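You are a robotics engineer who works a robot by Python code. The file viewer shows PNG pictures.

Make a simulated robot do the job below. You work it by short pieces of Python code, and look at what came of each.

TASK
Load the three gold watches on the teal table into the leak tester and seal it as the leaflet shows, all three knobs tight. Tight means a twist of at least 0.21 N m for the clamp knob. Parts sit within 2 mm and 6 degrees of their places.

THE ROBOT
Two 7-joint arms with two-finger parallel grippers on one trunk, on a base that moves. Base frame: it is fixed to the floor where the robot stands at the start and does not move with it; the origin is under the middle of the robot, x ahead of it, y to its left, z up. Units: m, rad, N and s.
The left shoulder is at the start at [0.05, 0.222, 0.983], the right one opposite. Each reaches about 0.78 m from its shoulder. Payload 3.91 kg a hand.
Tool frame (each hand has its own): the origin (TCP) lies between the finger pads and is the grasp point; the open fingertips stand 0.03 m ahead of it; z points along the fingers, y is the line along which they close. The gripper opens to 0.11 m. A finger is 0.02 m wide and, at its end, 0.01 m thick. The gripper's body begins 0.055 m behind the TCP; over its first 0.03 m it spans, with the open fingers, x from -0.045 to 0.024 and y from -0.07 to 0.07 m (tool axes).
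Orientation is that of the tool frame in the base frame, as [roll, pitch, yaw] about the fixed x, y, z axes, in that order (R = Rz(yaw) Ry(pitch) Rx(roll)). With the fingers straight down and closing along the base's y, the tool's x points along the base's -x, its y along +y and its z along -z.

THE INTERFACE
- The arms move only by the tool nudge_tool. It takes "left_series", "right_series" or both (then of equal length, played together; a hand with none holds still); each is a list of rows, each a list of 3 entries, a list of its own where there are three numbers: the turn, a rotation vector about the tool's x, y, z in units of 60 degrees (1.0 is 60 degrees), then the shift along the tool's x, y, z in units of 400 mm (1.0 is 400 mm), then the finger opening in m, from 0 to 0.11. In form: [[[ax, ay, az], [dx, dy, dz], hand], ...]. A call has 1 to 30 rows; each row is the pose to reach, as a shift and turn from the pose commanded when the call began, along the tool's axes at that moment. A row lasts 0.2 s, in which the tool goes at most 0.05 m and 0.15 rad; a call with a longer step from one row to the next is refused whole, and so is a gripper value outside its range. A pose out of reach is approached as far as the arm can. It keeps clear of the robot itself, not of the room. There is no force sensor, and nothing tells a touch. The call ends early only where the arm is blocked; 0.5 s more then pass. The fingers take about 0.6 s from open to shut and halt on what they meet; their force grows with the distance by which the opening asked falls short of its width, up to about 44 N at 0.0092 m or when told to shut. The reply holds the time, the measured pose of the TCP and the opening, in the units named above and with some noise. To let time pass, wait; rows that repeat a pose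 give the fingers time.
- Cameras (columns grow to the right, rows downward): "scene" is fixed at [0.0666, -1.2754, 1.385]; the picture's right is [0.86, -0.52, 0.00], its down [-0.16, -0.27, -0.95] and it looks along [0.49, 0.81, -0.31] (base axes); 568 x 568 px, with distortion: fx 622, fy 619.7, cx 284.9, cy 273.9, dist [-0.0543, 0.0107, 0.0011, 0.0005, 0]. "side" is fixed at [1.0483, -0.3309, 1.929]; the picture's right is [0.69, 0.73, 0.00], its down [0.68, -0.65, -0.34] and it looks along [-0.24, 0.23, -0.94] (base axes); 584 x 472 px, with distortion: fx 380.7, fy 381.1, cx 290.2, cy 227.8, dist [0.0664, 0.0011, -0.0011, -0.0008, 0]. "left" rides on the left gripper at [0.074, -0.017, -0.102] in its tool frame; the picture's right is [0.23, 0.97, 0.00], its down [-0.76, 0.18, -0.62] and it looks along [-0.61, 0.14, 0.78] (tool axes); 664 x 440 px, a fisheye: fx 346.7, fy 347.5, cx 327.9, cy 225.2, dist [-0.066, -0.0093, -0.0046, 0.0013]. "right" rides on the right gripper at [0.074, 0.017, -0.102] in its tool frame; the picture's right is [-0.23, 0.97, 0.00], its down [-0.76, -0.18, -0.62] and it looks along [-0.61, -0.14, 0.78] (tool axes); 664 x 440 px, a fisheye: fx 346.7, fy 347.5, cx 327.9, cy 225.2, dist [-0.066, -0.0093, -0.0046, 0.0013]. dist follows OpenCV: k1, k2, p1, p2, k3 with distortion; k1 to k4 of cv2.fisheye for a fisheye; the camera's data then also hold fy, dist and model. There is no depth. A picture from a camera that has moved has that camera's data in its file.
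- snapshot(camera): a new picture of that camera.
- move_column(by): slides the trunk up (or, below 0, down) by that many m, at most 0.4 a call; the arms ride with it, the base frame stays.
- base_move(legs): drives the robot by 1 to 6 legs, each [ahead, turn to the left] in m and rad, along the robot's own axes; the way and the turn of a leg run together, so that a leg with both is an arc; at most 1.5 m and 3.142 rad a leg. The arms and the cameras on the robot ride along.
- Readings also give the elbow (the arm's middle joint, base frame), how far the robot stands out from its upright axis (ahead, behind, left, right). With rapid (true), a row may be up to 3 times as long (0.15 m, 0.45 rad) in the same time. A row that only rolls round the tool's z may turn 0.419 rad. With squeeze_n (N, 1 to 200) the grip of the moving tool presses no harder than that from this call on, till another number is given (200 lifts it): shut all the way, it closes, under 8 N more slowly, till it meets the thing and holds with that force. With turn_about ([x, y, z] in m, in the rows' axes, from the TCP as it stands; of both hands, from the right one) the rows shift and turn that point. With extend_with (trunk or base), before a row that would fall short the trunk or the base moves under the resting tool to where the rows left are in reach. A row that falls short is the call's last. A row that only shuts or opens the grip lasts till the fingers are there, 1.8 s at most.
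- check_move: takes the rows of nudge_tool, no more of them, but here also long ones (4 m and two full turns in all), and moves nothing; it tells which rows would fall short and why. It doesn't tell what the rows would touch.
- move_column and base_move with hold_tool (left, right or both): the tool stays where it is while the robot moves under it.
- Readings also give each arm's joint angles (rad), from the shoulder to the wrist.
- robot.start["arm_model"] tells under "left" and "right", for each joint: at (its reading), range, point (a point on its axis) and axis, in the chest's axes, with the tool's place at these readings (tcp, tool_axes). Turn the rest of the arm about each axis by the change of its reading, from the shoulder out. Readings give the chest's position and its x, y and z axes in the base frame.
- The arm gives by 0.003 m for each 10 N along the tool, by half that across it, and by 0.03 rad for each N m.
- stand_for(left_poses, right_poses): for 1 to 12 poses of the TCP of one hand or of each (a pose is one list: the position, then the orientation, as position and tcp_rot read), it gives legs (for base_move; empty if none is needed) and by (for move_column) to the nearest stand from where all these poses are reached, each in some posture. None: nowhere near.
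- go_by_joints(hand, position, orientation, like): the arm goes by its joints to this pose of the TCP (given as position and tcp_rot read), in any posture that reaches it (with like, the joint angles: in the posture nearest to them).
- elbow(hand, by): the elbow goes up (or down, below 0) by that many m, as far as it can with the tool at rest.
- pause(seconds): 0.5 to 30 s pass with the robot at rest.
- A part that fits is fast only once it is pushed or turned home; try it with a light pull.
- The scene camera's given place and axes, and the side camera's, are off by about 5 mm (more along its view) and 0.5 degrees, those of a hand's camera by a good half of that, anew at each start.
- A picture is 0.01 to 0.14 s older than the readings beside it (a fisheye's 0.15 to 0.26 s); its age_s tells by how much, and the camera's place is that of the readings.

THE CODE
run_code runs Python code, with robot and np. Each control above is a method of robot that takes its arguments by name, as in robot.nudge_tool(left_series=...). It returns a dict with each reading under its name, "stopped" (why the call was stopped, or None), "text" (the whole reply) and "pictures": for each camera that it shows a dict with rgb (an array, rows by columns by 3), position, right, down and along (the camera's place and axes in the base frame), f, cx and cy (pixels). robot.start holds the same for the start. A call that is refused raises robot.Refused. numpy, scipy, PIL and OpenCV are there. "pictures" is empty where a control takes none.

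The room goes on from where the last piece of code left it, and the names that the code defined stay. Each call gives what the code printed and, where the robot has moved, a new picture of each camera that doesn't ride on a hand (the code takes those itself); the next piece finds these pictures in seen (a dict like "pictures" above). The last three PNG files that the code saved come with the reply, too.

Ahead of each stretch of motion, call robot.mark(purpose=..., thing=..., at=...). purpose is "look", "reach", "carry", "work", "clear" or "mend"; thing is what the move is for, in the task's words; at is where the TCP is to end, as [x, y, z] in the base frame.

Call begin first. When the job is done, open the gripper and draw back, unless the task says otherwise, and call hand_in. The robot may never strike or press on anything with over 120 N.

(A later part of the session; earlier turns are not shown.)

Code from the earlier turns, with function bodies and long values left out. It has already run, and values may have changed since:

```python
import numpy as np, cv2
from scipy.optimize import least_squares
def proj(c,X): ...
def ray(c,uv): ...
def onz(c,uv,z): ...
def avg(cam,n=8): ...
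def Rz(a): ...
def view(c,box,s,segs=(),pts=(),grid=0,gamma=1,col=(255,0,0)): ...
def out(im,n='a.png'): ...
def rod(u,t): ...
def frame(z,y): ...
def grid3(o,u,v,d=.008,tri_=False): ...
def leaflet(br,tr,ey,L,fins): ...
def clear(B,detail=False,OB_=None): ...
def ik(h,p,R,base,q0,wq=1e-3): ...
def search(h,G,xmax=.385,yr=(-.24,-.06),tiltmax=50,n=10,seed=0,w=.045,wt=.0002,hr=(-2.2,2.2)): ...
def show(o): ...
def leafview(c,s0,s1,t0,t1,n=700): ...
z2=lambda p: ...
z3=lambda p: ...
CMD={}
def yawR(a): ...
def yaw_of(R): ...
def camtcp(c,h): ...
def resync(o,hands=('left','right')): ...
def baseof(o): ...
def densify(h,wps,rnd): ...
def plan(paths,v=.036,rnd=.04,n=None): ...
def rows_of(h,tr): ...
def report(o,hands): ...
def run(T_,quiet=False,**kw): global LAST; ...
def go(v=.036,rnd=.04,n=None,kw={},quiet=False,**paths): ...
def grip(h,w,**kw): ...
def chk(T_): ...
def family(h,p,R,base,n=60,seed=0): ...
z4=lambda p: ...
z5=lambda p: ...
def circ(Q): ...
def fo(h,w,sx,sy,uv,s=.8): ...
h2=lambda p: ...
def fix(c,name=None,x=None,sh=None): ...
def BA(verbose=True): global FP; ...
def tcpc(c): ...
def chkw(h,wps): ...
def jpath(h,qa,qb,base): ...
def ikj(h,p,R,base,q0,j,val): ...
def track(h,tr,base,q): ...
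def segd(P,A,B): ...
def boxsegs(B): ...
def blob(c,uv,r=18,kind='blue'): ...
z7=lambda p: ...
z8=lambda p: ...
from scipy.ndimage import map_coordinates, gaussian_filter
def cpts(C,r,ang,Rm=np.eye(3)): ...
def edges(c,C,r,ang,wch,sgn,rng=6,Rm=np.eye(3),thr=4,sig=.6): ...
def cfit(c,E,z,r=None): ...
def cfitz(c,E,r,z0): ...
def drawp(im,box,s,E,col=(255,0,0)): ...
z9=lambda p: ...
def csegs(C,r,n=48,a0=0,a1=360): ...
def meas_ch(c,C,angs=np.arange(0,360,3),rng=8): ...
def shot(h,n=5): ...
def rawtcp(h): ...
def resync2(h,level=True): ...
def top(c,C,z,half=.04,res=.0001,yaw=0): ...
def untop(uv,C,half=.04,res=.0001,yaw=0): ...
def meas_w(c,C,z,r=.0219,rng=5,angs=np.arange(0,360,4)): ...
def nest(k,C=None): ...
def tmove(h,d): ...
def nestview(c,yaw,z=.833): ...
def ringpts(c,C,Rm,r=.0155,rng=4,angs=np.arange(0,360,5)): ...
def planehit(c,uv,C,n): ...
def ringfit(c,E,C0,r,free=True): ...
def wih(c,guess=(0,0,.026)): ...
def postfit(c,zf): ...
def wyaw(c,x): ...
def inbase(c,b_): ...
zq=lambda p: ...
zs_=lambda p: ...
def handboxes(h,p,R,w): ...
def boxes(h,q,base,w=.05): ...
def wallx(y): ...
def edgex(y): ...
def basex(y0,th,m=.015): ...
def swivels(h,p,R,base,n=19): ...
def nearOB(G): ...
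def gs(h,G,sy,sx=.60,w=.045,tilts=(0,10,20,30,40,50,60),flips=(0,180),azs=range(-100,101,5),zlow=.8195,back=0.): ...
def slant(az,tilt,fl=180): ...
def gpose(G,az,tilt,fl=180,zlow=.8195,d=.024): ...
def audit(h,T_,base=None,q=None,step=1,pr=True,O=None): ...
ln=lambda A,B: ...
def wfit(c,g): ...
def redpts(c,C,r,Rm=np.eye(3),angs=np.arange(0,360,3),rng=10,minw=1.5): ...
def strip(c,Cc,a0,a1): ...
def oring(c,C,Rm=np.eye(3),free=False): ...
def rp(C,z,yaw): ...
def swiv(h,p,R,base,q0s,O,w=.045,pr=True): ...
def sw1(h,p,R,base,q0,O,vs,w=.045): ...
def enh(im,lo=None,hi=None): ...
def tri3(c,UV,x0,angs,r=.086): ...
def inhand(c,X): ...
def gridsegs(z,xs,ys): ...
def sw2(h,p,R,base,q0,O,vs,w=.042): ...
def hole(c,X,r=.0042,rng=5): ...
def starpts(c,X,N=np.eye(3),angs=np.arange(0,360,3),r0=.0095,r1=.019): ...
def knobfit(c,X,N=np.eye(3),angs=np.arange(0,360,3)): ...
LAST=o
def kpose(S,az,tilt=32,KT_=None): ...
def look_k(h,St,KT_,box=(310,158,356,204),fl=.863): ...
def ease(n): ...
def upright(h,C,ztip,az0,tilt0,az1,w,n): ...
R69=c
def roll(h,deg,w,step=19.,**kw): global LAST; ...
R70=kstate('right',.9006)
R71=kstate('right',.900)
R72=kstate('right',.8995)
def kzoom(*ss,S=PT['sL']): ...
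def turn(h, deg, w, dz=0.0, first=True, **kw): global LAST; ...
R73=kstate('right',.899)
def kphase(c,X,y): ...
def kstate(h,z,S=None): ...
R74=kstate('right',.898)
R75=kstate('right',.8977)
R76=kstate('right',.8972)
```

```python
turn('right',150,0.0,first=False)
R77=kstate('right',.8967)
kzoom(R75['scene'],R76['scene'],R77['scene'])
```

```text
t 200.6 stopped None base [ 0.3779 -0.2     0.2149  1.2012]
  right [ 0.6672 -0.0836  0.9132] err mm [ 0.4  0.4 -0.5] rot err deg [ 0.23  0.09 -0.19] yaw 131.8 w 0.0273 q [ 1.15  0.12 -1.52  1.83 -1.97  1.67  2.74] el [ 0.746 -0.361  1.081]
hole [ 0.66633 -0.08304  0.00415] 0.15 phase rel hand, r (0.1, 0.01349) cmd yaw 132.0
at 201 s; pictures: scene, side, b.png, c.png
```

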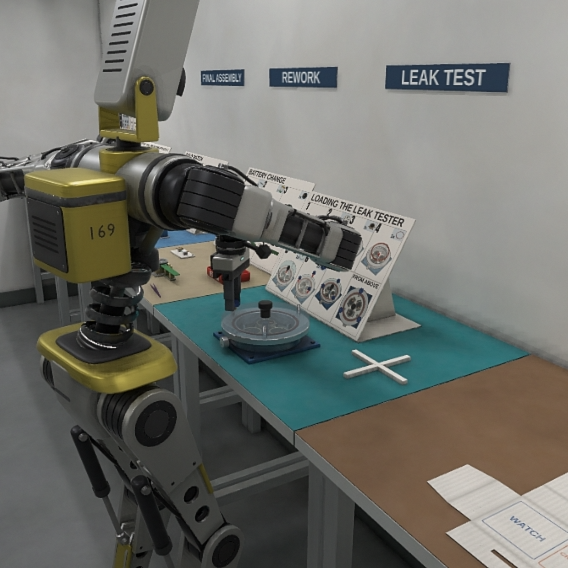

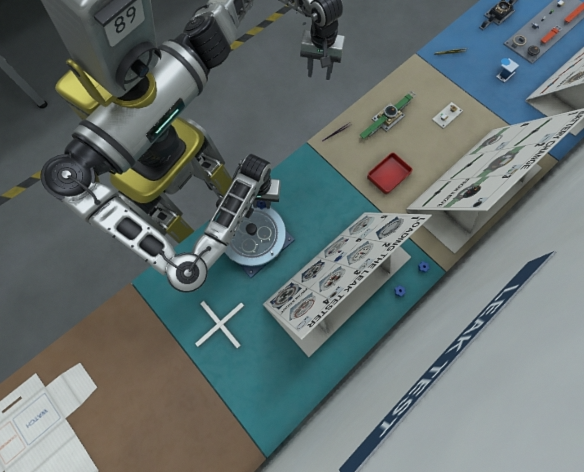

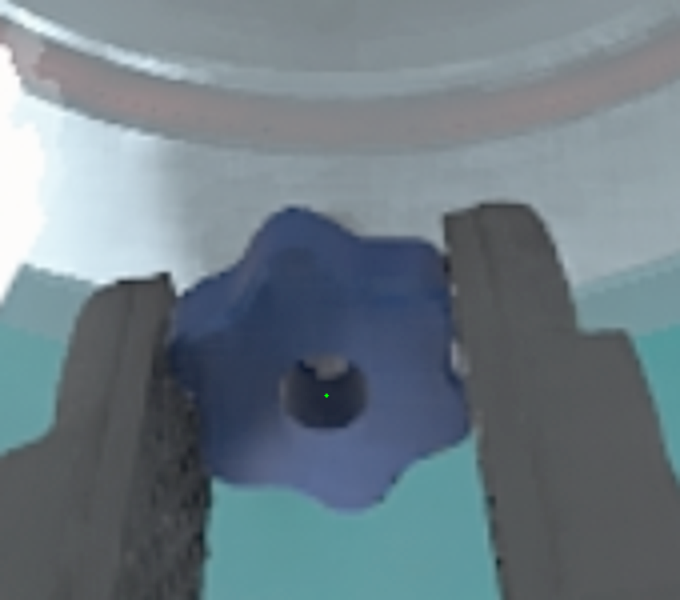

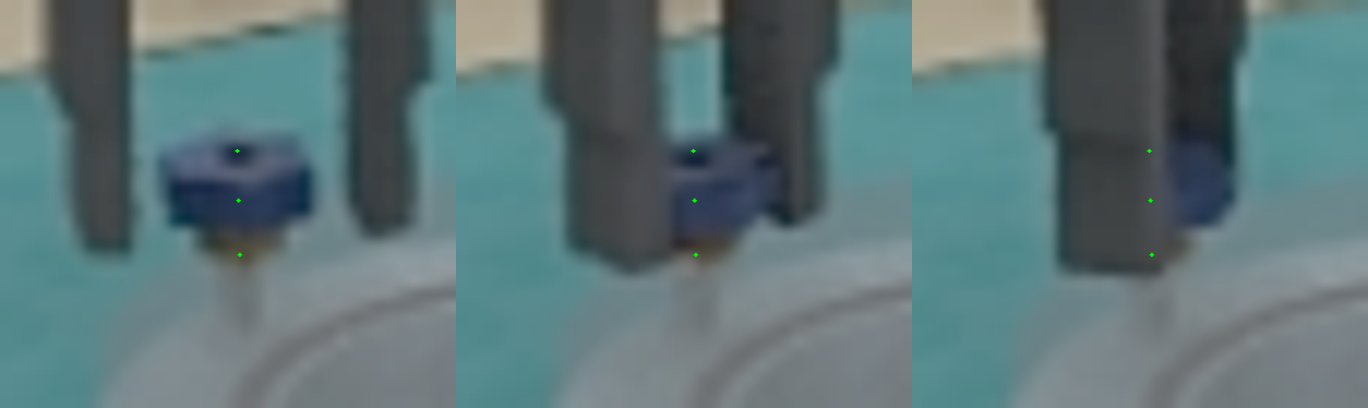

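```python
turn('right',-300,.041,dz=.0006)
R78=kstate('right',.8965)
turn('right',140,0.0,dz=.0005)
R79=kstate('right',.896)
kzoom(R75['scene'],R78['scene'],R79['scene'])
```

```text
t 204.8 stopped None base [ 0.378  -0.2003  0.2149  1.2012]
  right [ 0.6678 -0.084   0.9138] err mm [1.  0.  0.7] rot err deg [0.34 0.11 0.06] yaw 72.1 w 0.0414 q [ 1.52  0.08 -1.85  1.83 -1.7   1.31 -2.4 ] el [ 0.765 -0.345  1.183]
hole [ 0.66621 -0.08305  0.00432] 0.08 phase rel hand, r (1.5, 0.01355) cmd yaw 72.0
t 208.2 stopped None base [ 0.3778 -0.1999  0.2148  1.1996]
  right [ 0.6672 -0.0837  0.9146] err mm [0.4 0.3 2. ] rot err deg [-0.04 -0.05 -0.27] yaw -68.3 w 0.0272 q [ 1.41  0.1  -1.74  1.83 -1.78  1.43  0.03] el [ 0.765 -0.353  1.146]
hole [ 0.66667 -0.08438  0.00431] 0.06 phase rel hand, r (-0.4, 0.01332) cmd yaw -68.0
at 208 s; pictures: scene, side, b.png, c.png
```

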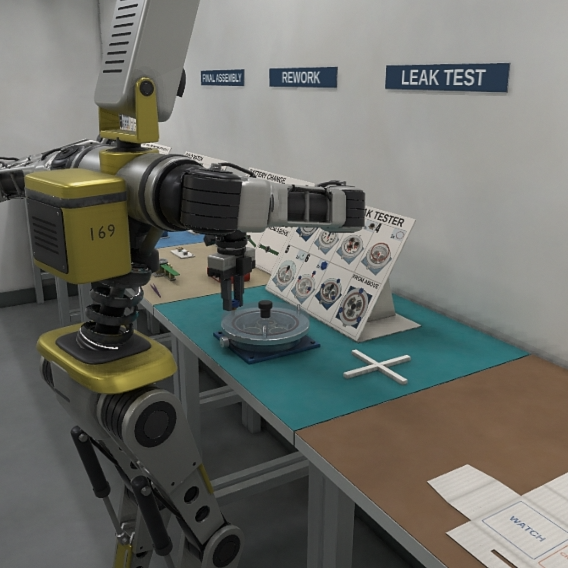

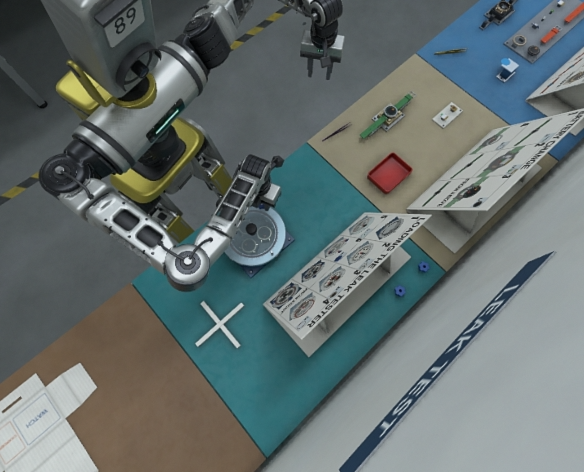

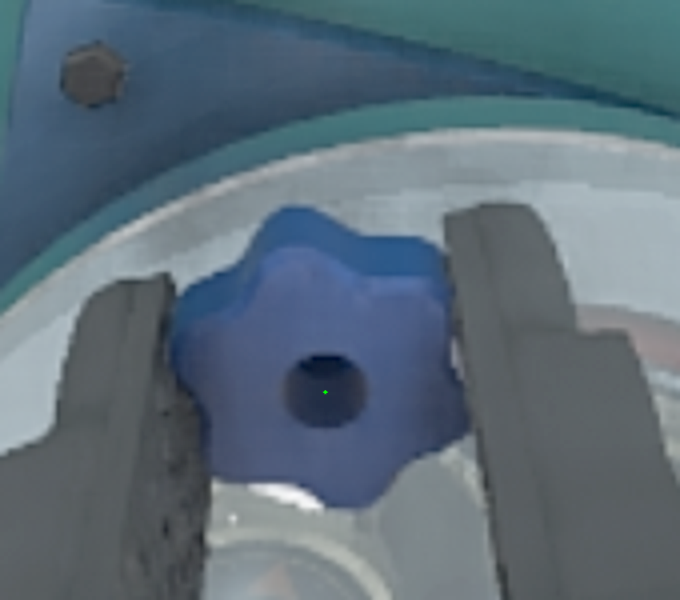

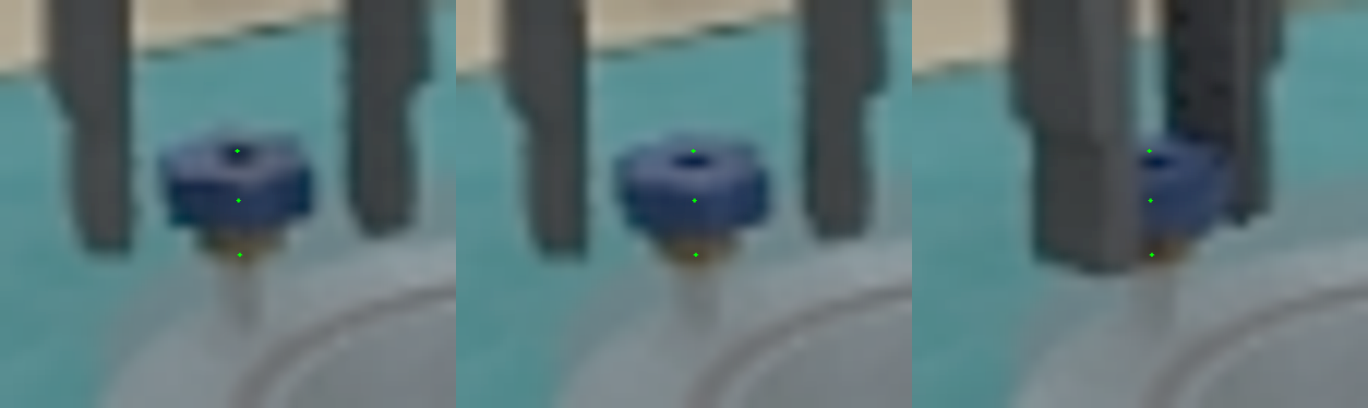

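```python
turn('right',160,0.0,first=False)
R80=kstate('right',.8955)
kzoom(R78['scene'],R79['scene'],R80['scene'])
```

```text
t 210.5 stopped None base [ 0.3778 -0.1995  0.2149  1.1996]
  right [ 0.6669 -0.0844  0.9138] err mm [ 0.1 -0.4  1.2] rot err deg [ 0.15  0.18 -0.41] yaw 131.6 w 0.0272 q [ 1.16  0.11 -1.52  1.83 -1.96  1.67  2.75] el [ 0.743 -0.361  1.079]
hole [ 0.66556 -0.0822   0.00318] 0.22 phase rel hand, r (0.7, 0.01225) cmd yaw 132.0
at 210 s; pictures: scene, side, b.png, c.png
```

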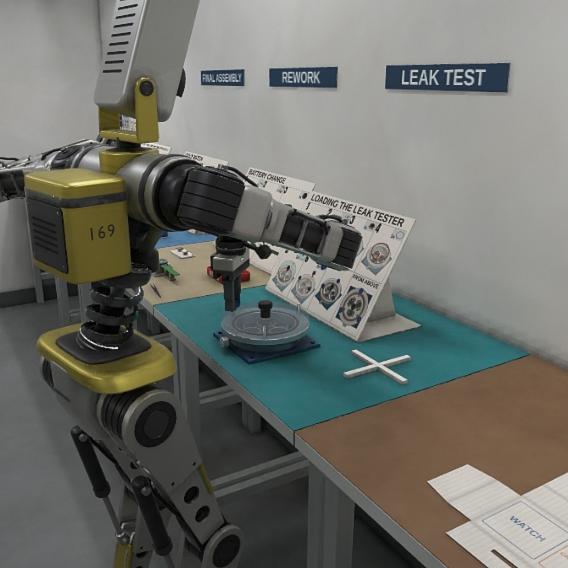

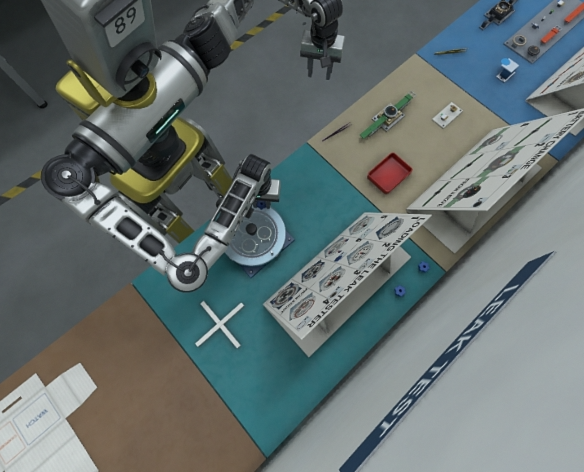

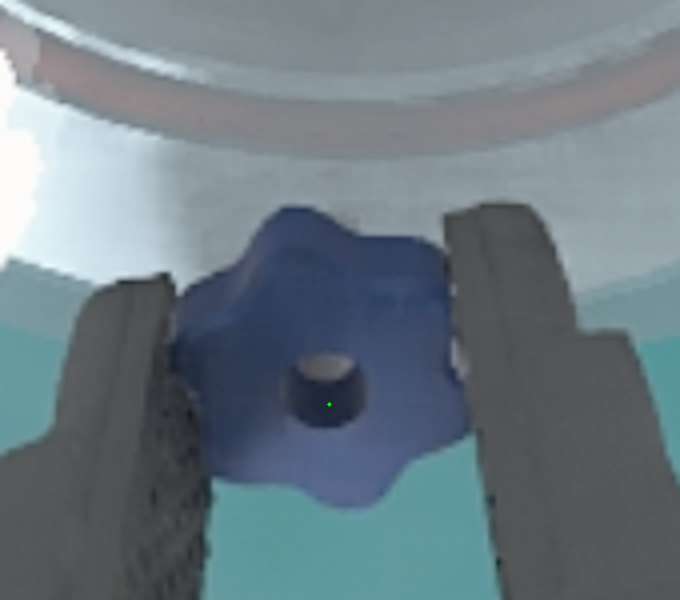

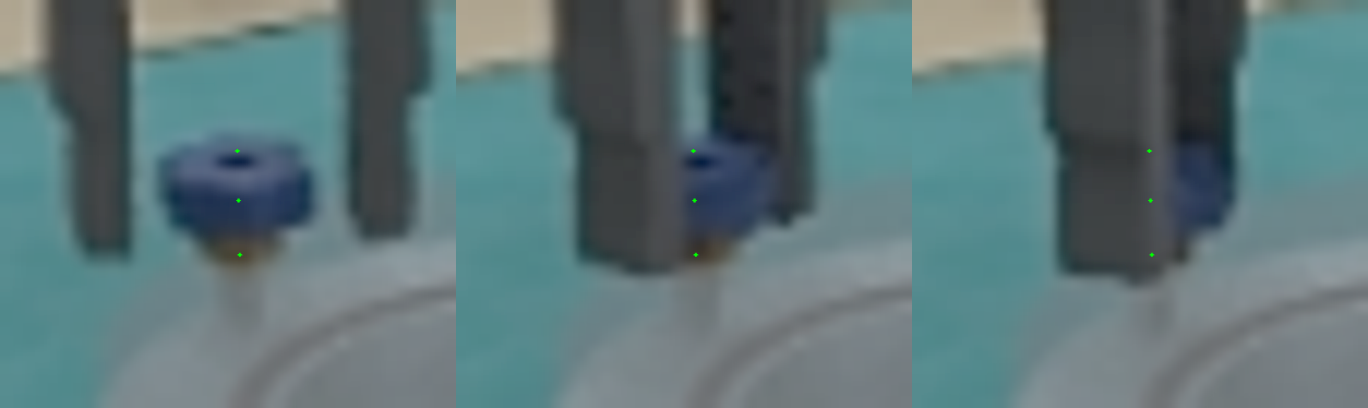

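```python
turn('right',-300,.041,dz=.0005)
R81=kstate('right',.8953)
turn('right',140,0.0,dz=.0004)
R82=kstate('right',.895)
kzoom(R78['scene'],R81['scene'],R82['scene'])
```

```text
t 214.7 stopped None base [ 0.378  -0.1997  0.2149  1.1996]
  right [ 0.6684 -0.0843  0.9132] err mm [ 1.6 -0.3  1.1] rot err deg [0.21 0.27 0.23] yaw 72.2 w 0.0412 q [ 1.52  0.08 -1.85  1.83 -1.7   1.31 -2.4 ] el [ 0.766 -0.347  1.178]
hole [ 0.66639 -0.08273  0.00424] 0.1 phase rel hand, r (1.6, 0.01352) cmd yaw 72.0
t 218.0 stopped None base [ 0.378  -0.1997  0.2149  1.1995]
  right [ 0.6685 -0.084   0.9124] err mm [1.7 0.  0.7] rot err deg [-0.23 -0.05  0.13] yaw -67.9 w 0.0274 q [ 1.41  0.09 -1.75  1.83 -1.78  1.43  0.02] el [ 0.763 -0.352  1.146]
hole [ 0.66684 -0.08501  0.00429] 0.05 phase rel hand, r (1.3, 0.01335) cmd yaw -68.0
at 218 s; pictures: scene, side, b.png, c.png
```

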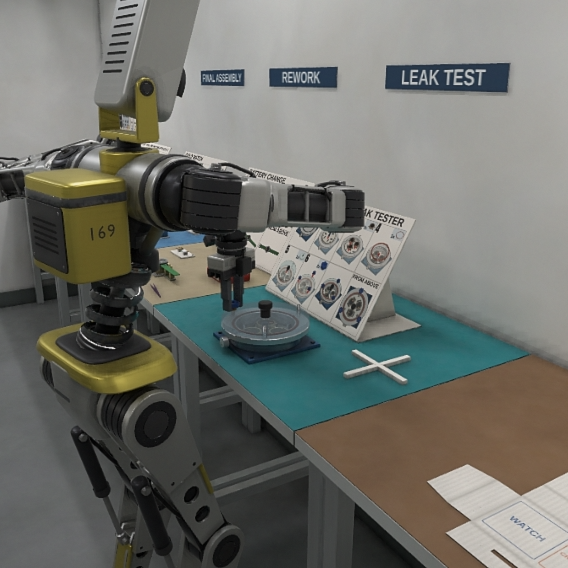

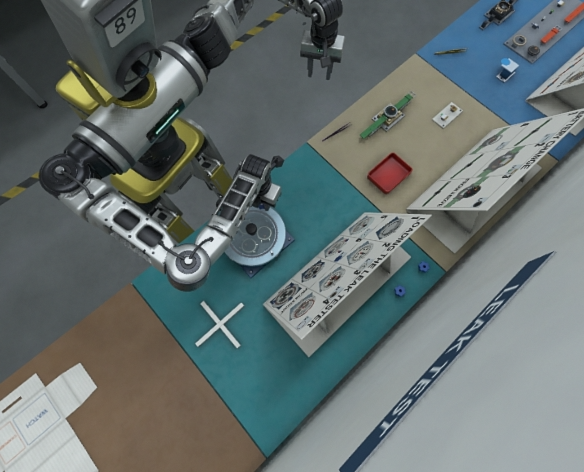

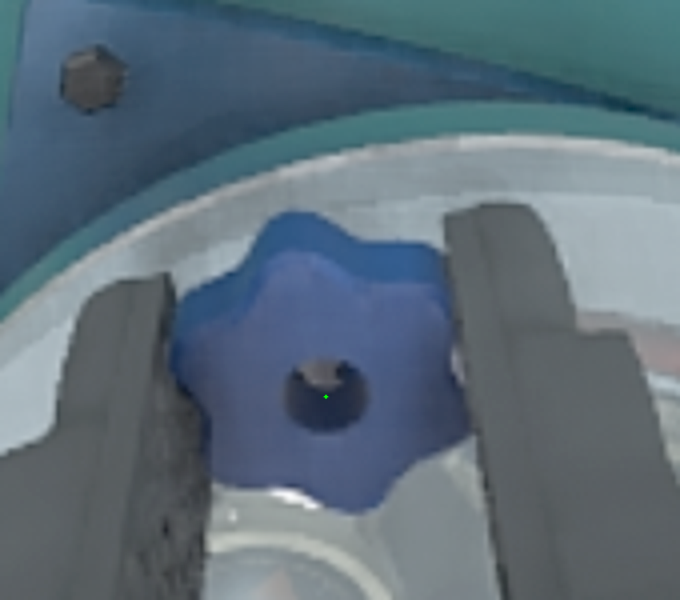

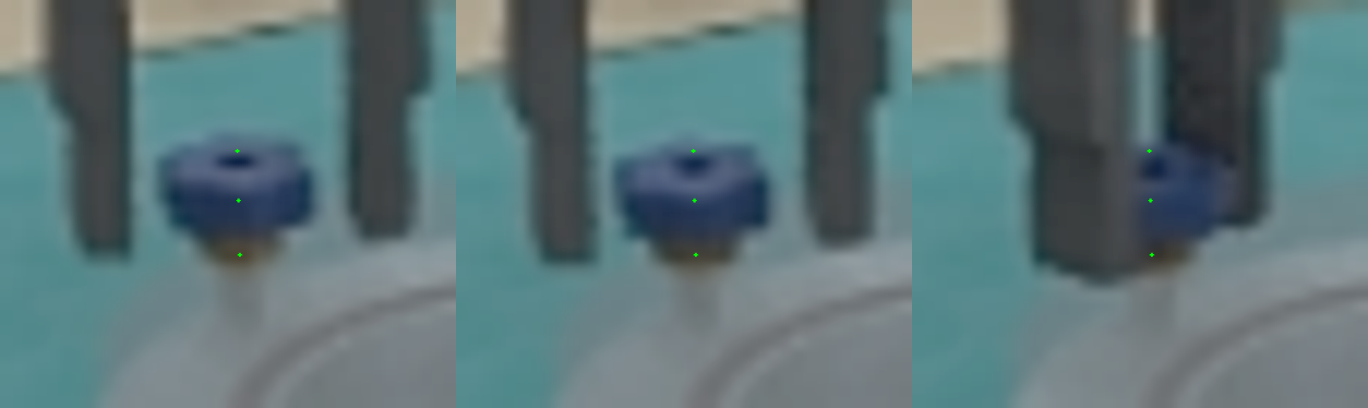

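```python
turn('right',40,0.0,first=False)
R83=kstate('right',.895)
out(np.hstack([view(q,(0,0,664,440),1.1) for q in(R82,R83)]),'a.png')
kzoom(R81['scene'],R82['scene'],R83['scene'])
```

```text
t 219.2 stopped None base [ 0.3783 -0.1994  0.2149  1.2001]
  right [ 0.6685 -0.0841  0.9122] err mm [ 1.7 -0.1  0.5] rot err deg [ 0.07  0.01 -0.21] yaw -108.2 w 0.0274 q [ 1.36  0.1  -1.7   1.83 -1.82  1.48  0.72] el [ 0.762 -0.358  1.134]
hole [ 0.66618 -0.08471  0.0043 ] 0.1 phase rel hand, r (0.7, 0.01341) cmd yaw -108.0
at 219 s; pictures: scene, side, b.png, a.png, c.png
```

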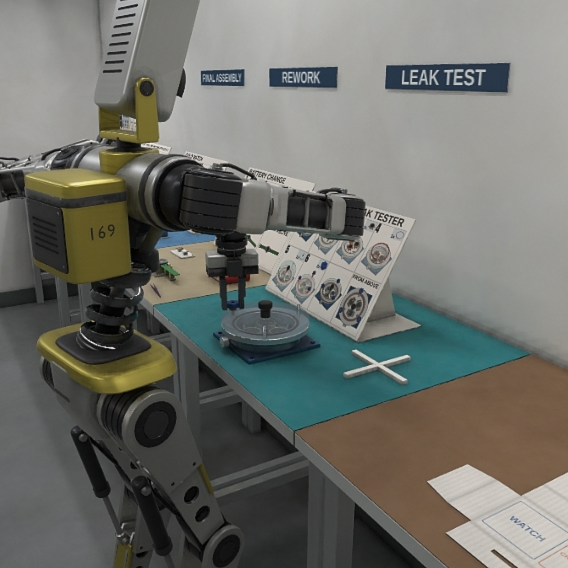

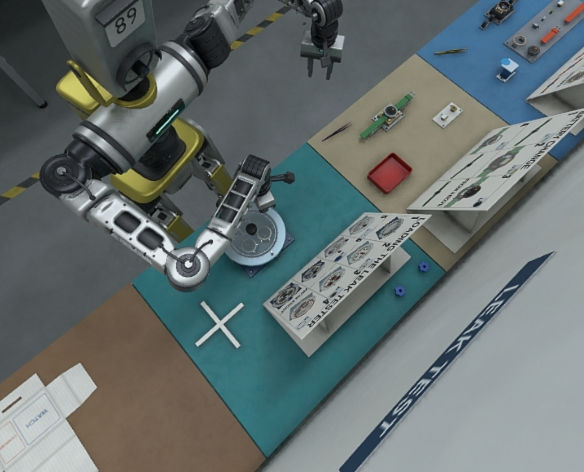

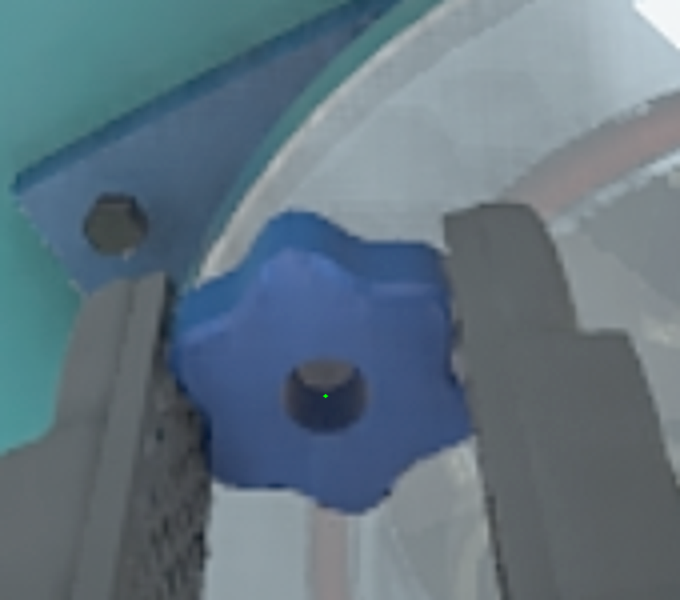

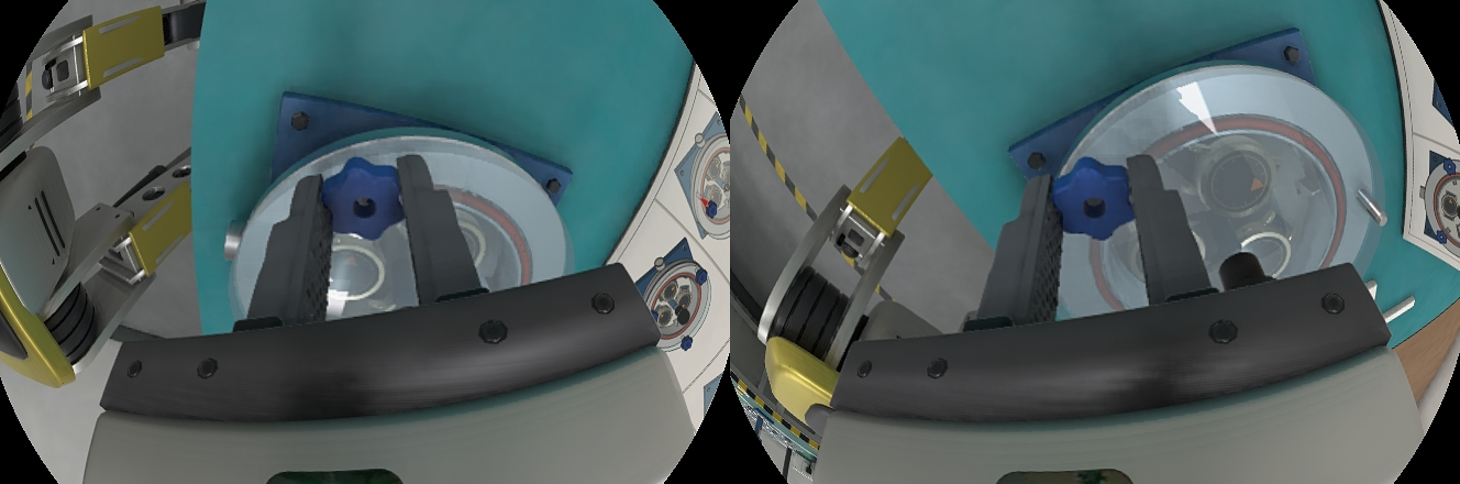

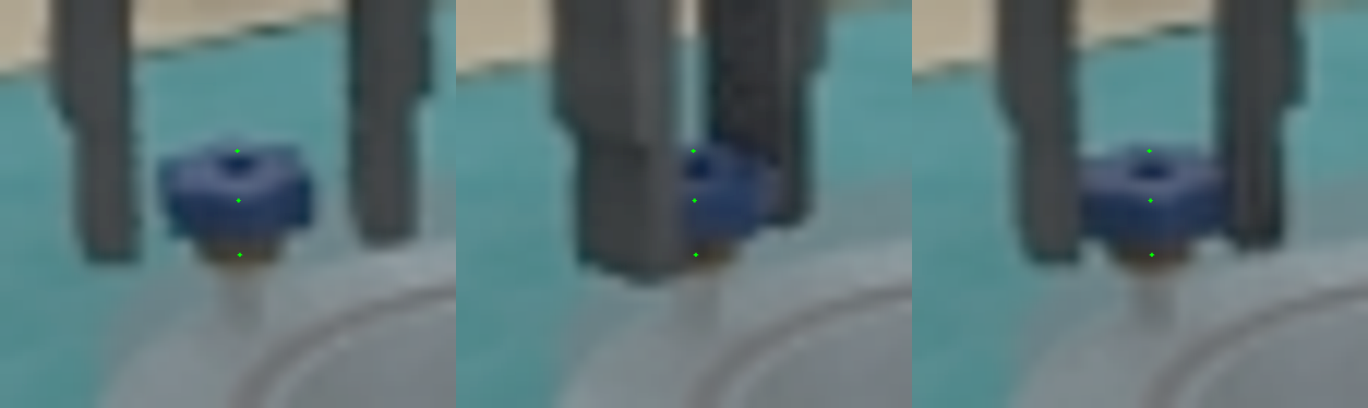

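```python
turn('right',110,0.0,first=False)
R84=kstate('right',.8945)
kzoom(R81['scene'],R83['scene'],R84['scene'])
```

```text
t 221.1 stopped None base [ 0.3782 -0.1999  0.2149  1.2002]
  right [ 0.6685 -0.0841  0.9119] err mm [ 1.7 -0.1  0.2] rot err deg [ 0.07 -0.06 -0.16] yaw 141.8 w 0.0274 q [ 1.18  0.11 -1.54  1.83 -1.95  1.65  2.58] el [ 0.746 -0.359  1.086]
hole [ 0.66618 -0.08289  0.0043 ] 0.11 phase rel hand, r (0.9, 0.01357) cmd yaw 142.0
at 221 s; pictures: scene, side, b.png, c.png
```

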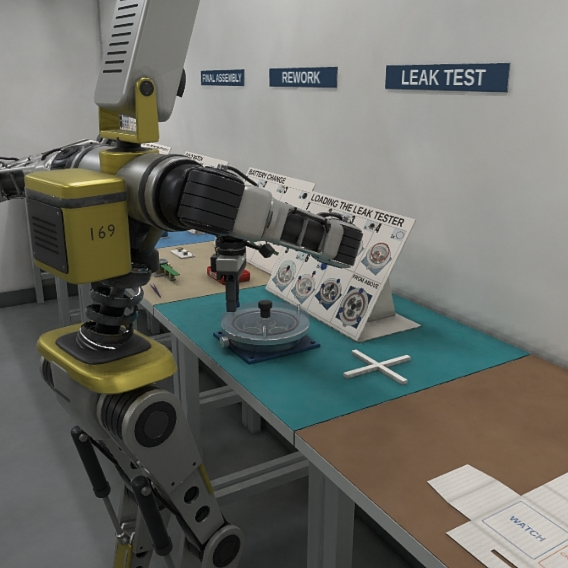

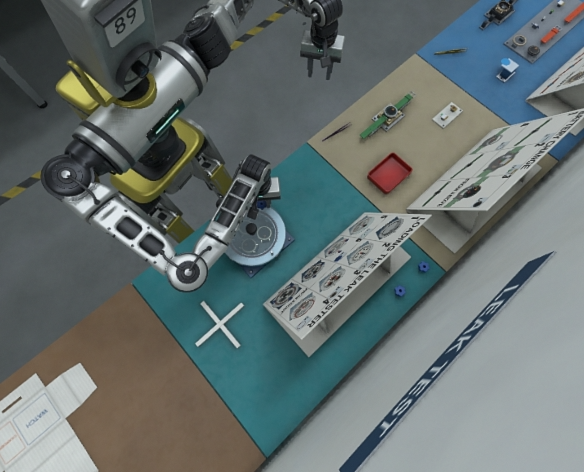

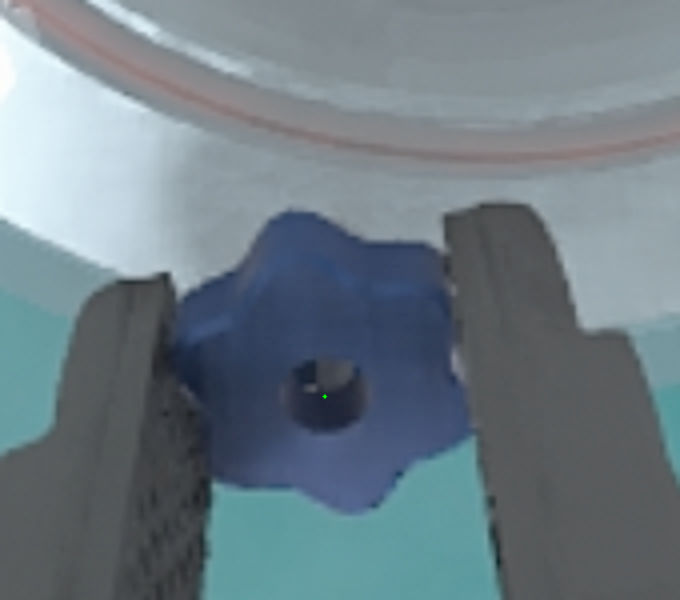

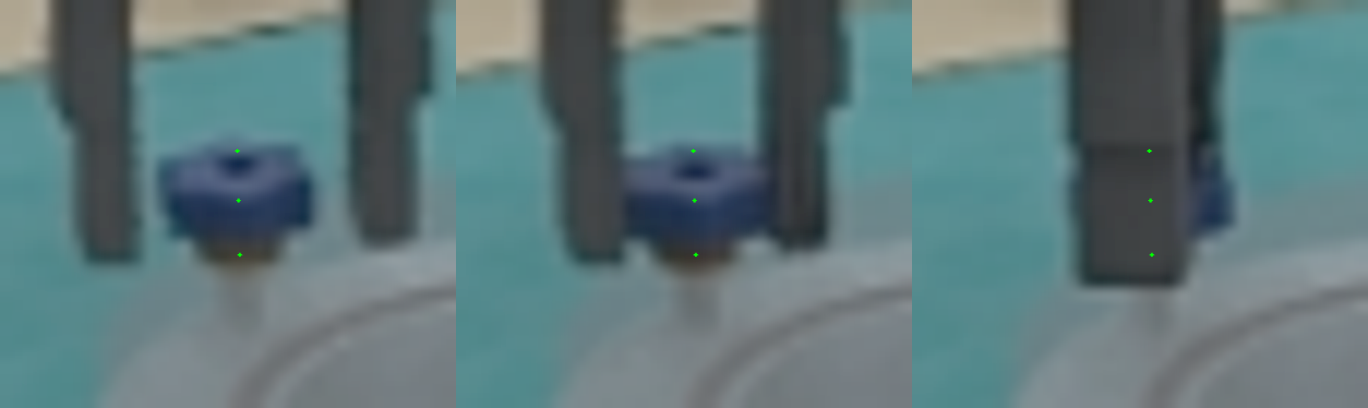

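```python
s3=fix(dict(avg('scene',25),name='scene'))
out(np.hstack([view(q,(0,0,664,440),1.1) for q in(R80,R84)]),'a.png')
A=view(R81['scene'],(212,280,320,360),7,gamma=.8); B=view(s3,(212,280,320,360),7,gamma=.8)
out(np.hstack([A,B]),'b.png')
D=np.clip(128+(B.astype(int)-A)*5,0,255).astype(np.uint8); out(D,'c.png')
```

```text
at 221 s; pictures: a.png, b.png, c.png
```

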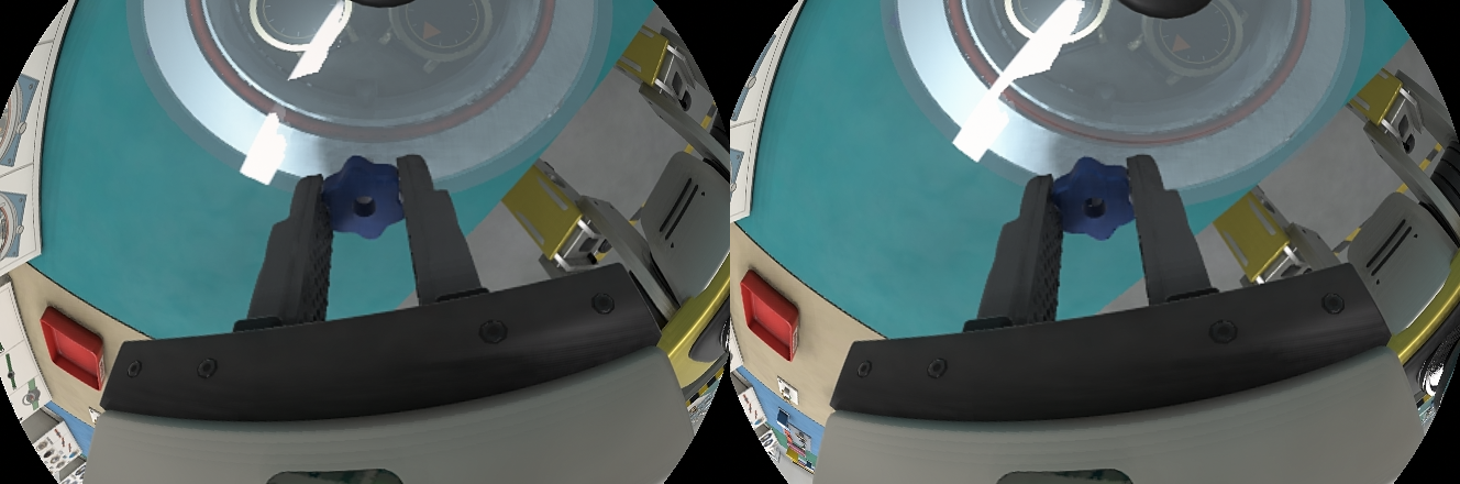

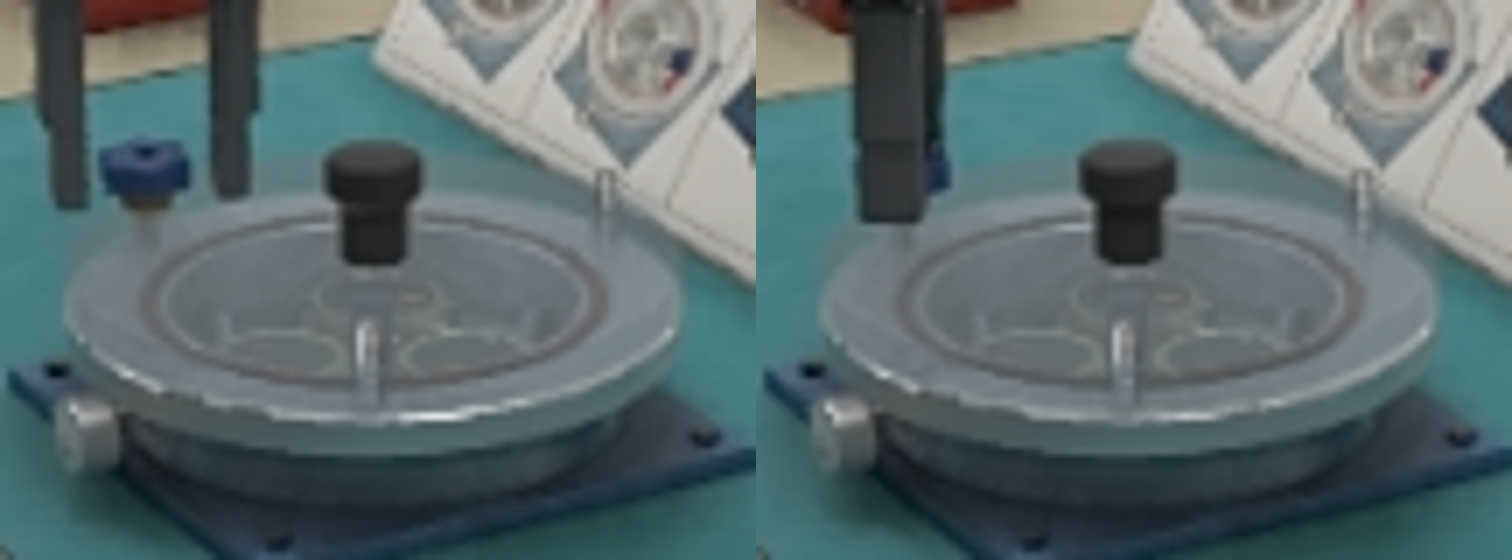

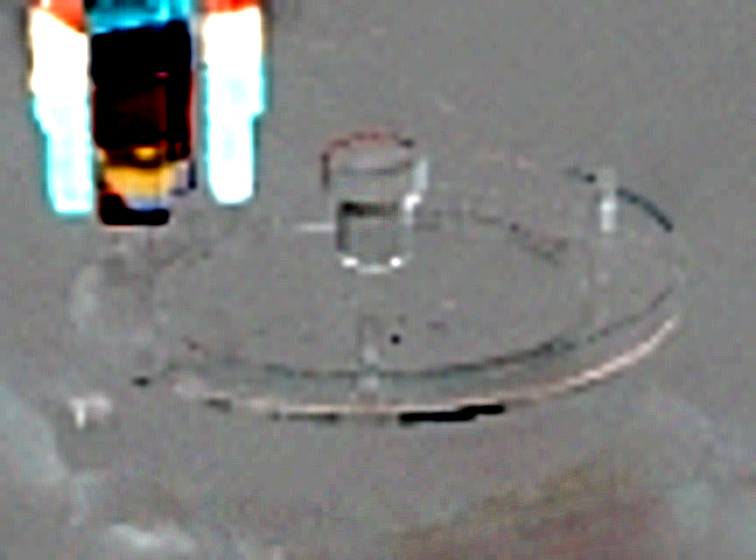

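```python
p,R=CMD['right']; b=baseof(LAST)
pr_=np.r_[b[:2],0]+Rz(np.degrees(b[2]))@[.31,-.29,1.02]
robot.mark(purpose='clear',thing='clamp knob',at=list(map(float,pr_)))
grip('right',.042)
c=shot('right',6); R85=c; print(kphase(c,R84['X'],yaw_of(R)))
T_=plan({'right':[(p+[0,0,.06],R,.042),((0.72,-0.25,1.01),yawR(170),.045),(pr_,yawR(190),.05)]},v=.04,rnd=.03)
audit('right',T_,step=3); chk(T_)
# sweep of both arms over the base's way
run(T_)
qL=np.array(LAST['left_joint angles']); qR=np.array(LAST['right_joint angles']); worst=(9,)
way=[(b[0],b[1],t) for t in np.arange(12,-92,-8)]+[(b[0]+.004*u,b[1]+.24*u,-91) for u in np.linspace(0,1,6)]+[(.382,.04,t) for t in np.arange(-91,-50,8)]
for x,y,t in way:
    for h,q in(('left',qL),('right',qR)):
        c_=clear(boxes(h,q,np.array([x,y,np.radians(t),1.2]),.045),True)
        if c_[0]<worst[0]: worst=c_+(h,x,y,t)
print(worst,[edgex(y) for y in(-.3,0,.3)])
```

```text
t 221.7 stopped None base [ 0.3782 -0.1999  0.2149  1.2001]
  right [ 0.6686 -0.084   0.9119] err mm [1.8 0.  0.2] rot err deg [ 0.07 -0.06 -0.22] yaw 141.8 w 0.0424 q [ 1.18  0.11 -1.54  1.83 -1.95  1.65  2.58] el [ 0.746 -0.359  1.086]
(0.6, 0.01367)
0 [ 0.667 -0.084  0.926] (0.1293, 'tip', 'table') q [ 1.2   0.11 -1.52  1.85 -1.92  1.67  2.59] e 0.0000
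3 [ 0.684 -0.136  0.984] (0.1868, 'tip', 'table') q [ 1.29  0.28 -1.41  2.03 -1.78  1.76  2.43] e 0.0000
6 [ 0.716 -0.238  1.007] (0.203, 'cam', 'leaf') q [ 1.32  0.67 -1.32  2.23 -1.67  1.76  1.95] e 0.0000
9 [ 0.733 -0.345  1.016] (0.2016, 'tip', 'leaf') q [ 1.3   1.1  -1.24  2.34 -1.6   1.72  1.41] e 0.0000
12 [ 0.743 -0.417  1.02 ] (0.2225, 'tip', 'leaf') q [ 1.28  1.37 -1.22  2.33 -1.57  1.66  0.98] e 0.0000
worst (0.1293, 'tip', 'table', 0)
every row is in reach
t 224.9 stopped None base [ 0.3777 -0.1998  0.2149  1.2003]
  right [ 0.7445 -0.4175  1.0209] err mm [ 1.6 -0.4  0.9] rot err deg [ 0.33 -0.    0.26] yaw -169.7 w 0.0496 q [ 1.28  1.38 -1.22  2.32 -1.56  1.66  0.97] el [ 0.609 -0.673  1.186]
(0.0598, 'tip', 'leaf', 'left', 0.3782, -0.1999, -60) [0.57004521, 0.57505521, 0.58006521]
at 225 s; pictures: scene, side
```

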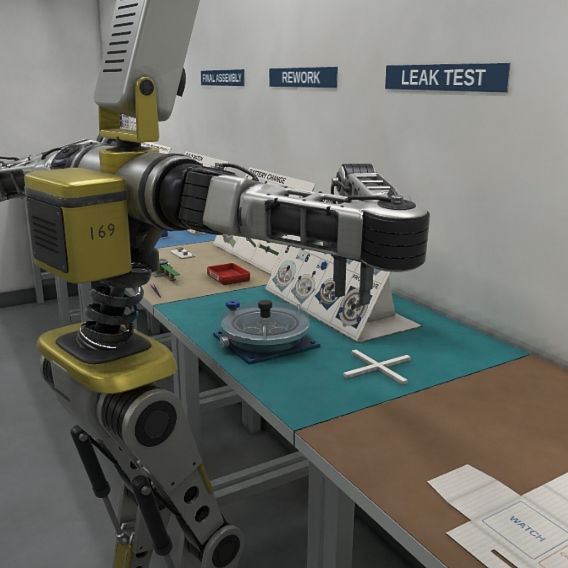

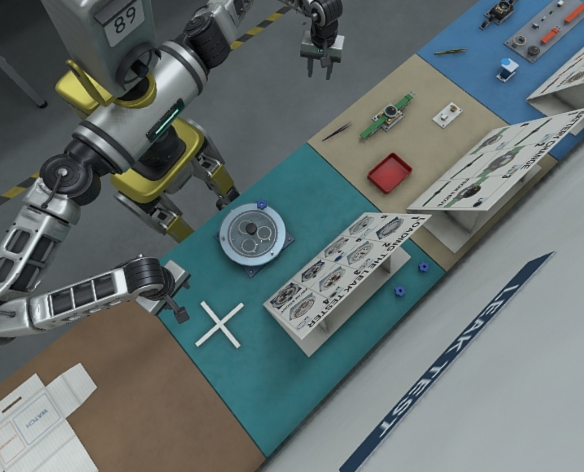

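```python
s=fix(dict(avg('scene',8),name='scene')); b=baseof(LAST); Rb=Rz(np.degrees(b[2])); B0=np.r_[b[:2],0]
def onlocal(uv,y):
    v=ray(s,np.array(uv,float))[0]; n=Rb[:,1]; t=((B0+y*n-s['position'])@n)/(v@n); return (Rb.T@(s['position']+t*v-B0)).round(3)
for nm,uv in[('hip centre',(153.5,425)),('hip top',(158,393)),('hip front',(177,405)),('thigh front',(201,465)),('plate fr low',(175,372)),('plate fr top',(171,355)),('plate rear low',(112,394))]:
    print(nm,onlocal(uv,-.171))
print('table edge lower',[onz(s,np.array([(294.,445)]),z).round(3) for z in(.785,.79)],onz(s,np.array([(294.,430)]),.817).round(3))
sd=fix(dict(avg('side',8),name='side'))
L=lambda x,y,z:B0+Rb@[x,y,z]
sg=[(L(-.1,-.171,.84),L(.1,-.171,.84)),(L(.1,-.171,.84),L(.1,.171,.84))]
out(view(sd,(90,120,260,260),5,segs=sg,gamma=.7),'a.png'); out(view(s,(20,310,260,520),4,segs=sg+[(L(-.1,-.171,.817),L(.2,-.171,.817)),(L(-.1,-.171,.785),L(.2,-.171,.785))],gamma=.7),'b.png')
```

```text
hip centre [-0.048 -0.171  0.823]
hip top [-0.035 -0.171  0.879]
hip front [ 0.001 -0.171  0.842]
thigh front [ 0.045 -0.171  0.699]
plate fr low [ 0.001 -0.171  0.905]
plate fr top [-0.005 -0.171  0.939]
plate rear low [-0.118 -0.171  0.907]
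table edge lower [array([[ 0.569, -0.502,  0.785]]), array([[ 0.565, -0.508,  0.79 ]])] [[ 0.566 -0.505  0.817]]
at 225 s; pictures: a.png, b.png
```

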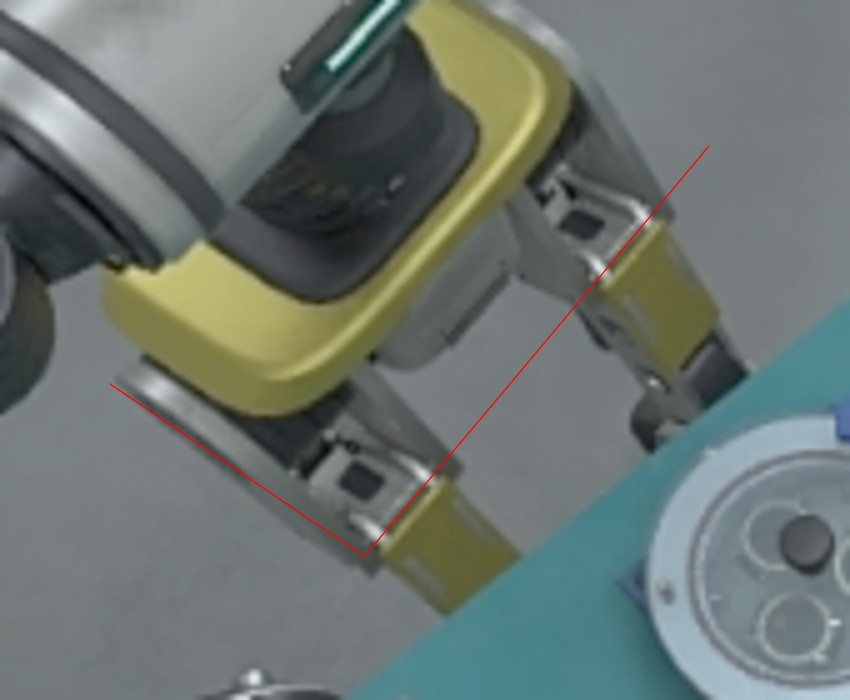

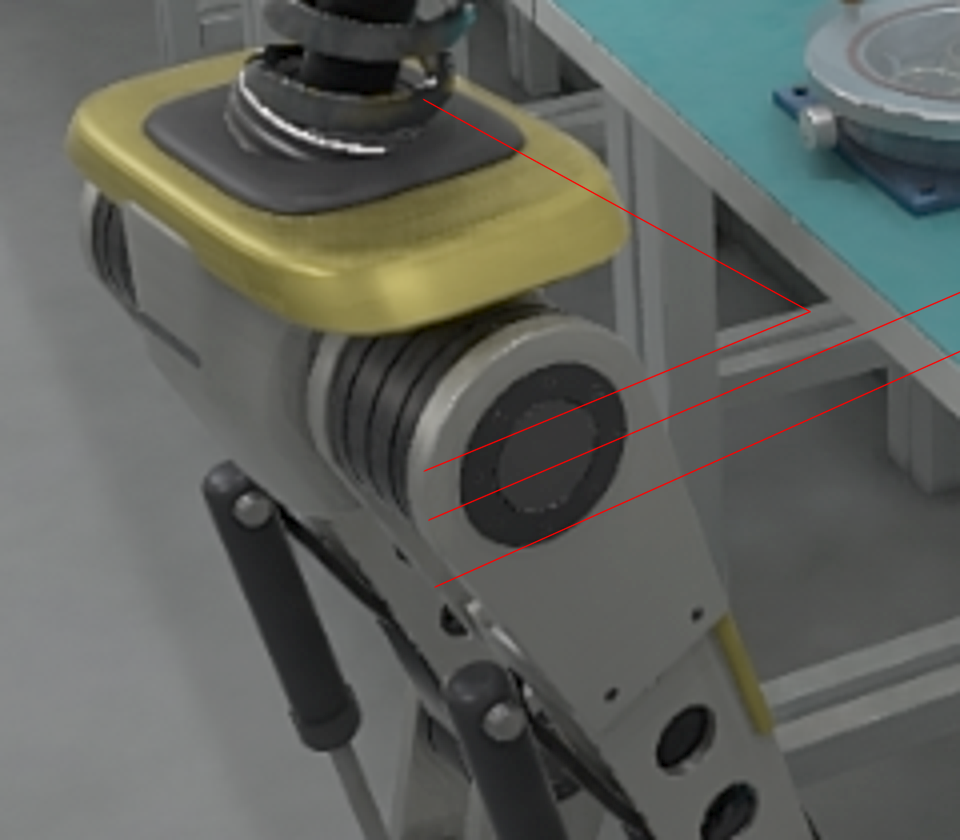

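```python
b=baseof(LAST)
def sim(b,legs):
    x,y,t=b[:3]; W=[]
    for L_,a in legs:
        for i in range(40): t+=a/80; x+=L_/40*np.cos(t); y+=L_/40*np.sin(t); t+=a/80; W.append((x,y,t))
    return np.array(W)
def mk(v): return [[-.03,np.radians(-92)-b[2]],[v[0],0],[v[1],np.radians(40)]]
v=least_squares(lambda v:sim(b,mk(v))[-1,:2]-[.39,.03],[-.28,.07]).x; legs=[[float(a),float(c_)] for a,c_ in mk(v)]; W=sim(b,legs); print(legs,W[-1])
def ext(pt): return np.array([[x+pt[0]*np.cos(t)-pt[1]*np.sin(t),y+pt[0]*np.sin(t)+pt[1]*np.cos(t)] for x,y,t in W])
for nm,pt in[('hip',(.025,.171)),('hip rear',(-.1,.171)),('knee',(.18,.16)),('wheel f',(.05,.21)),('wheel r',(-.21,.21))]:
    e=ext(pt); print(nm,e[e[:,0].argmax()].round(3),'max x at y>.1',e[e[:,1]>.1,0].max().round(3) if (e[:,1]>.1).any() else None)
robot.mark(purpose='reach',thing='clamp knob',at=[1.11,0.148,0.85])
o=robot.base_move(legs=legs); LAST=o; print(o['text'])
resync2('left'); resync2('right')
c=shot('left',8); L90=c
out(view(c,(0,0,664,440),1.6),'a.png')
```

```text
[[-0.03, -1.8205538403800459], [-0.2823291571904341, 0.0], [0.07408029044614103, 0.6981317007977318]] [ 0.39        0.03       -0.90757121]
hip [0.543 0.095] max x at y>.1 0.543
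hip rear [0.542 0.193] max x at y>.1 0.542
knee [ 0.627 -0.013] max x at y>.1 None
wheel f [0.589 0.096] max x at y>.1 0.589
wheel r [0.585 0.302] max x at y>.1 0.585
t: 235.2
left_position: [0.7992, -0.2331, 1.0393]
left_tcp_rot: [3.137, -0.001, -2.77]
left_gripper_width: 0.0423
left_joint angles: [2.056, 1.934, -1.827, 2.215, -1.583, 1.836, -0.866]
left_elbow: [0.871, 0.0312, 1.1549]
right_position: [0.0626, -0.2767, 1.0223]
right_tcp_rot: [-3.138, -0.002, -1.641]
right_gripper_width: 0.0496
right_joint angles: [1.285, 1.374, -1.218, 2.318, -1.562, 1.656, 0.974]
right_elbow: [-0.1493, -0.0836, 1.1853]
trunk travel left (down, up): [-0.443, 0.04]
robot x, y, heading: [0.3626, 0.0254, -1.602]
stands out: [0.412, 0.293, 0.566, 0.575]
chest position: [0.3632, 0.0264, 1.2004]
chest axes: [[-0.0322, -0.9995, 0.0], [0.9995, -0.0322, 0.0], [0.0, 0.0, 1.0]]
stopped in leg 2: the robot was blocked (the scanner: something stands in the base's way); the commanded pose is now the measured one
left [ 0.7992 -0.2331  1.0393] [ 0.8012 -0.2317  1.0407] [ 0.7987 -0.2333  1.0389] 21.290690748761975 21.220000817669224
right [ 0.0626 -0.2767  1.0223] [ 0.0626 -0.2747  1.0224] [ 0.0626 -0.2767  1.0218] 85.97762581903191 85.96434660243126
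at 235 s; pictures: scene, side, a.png
```

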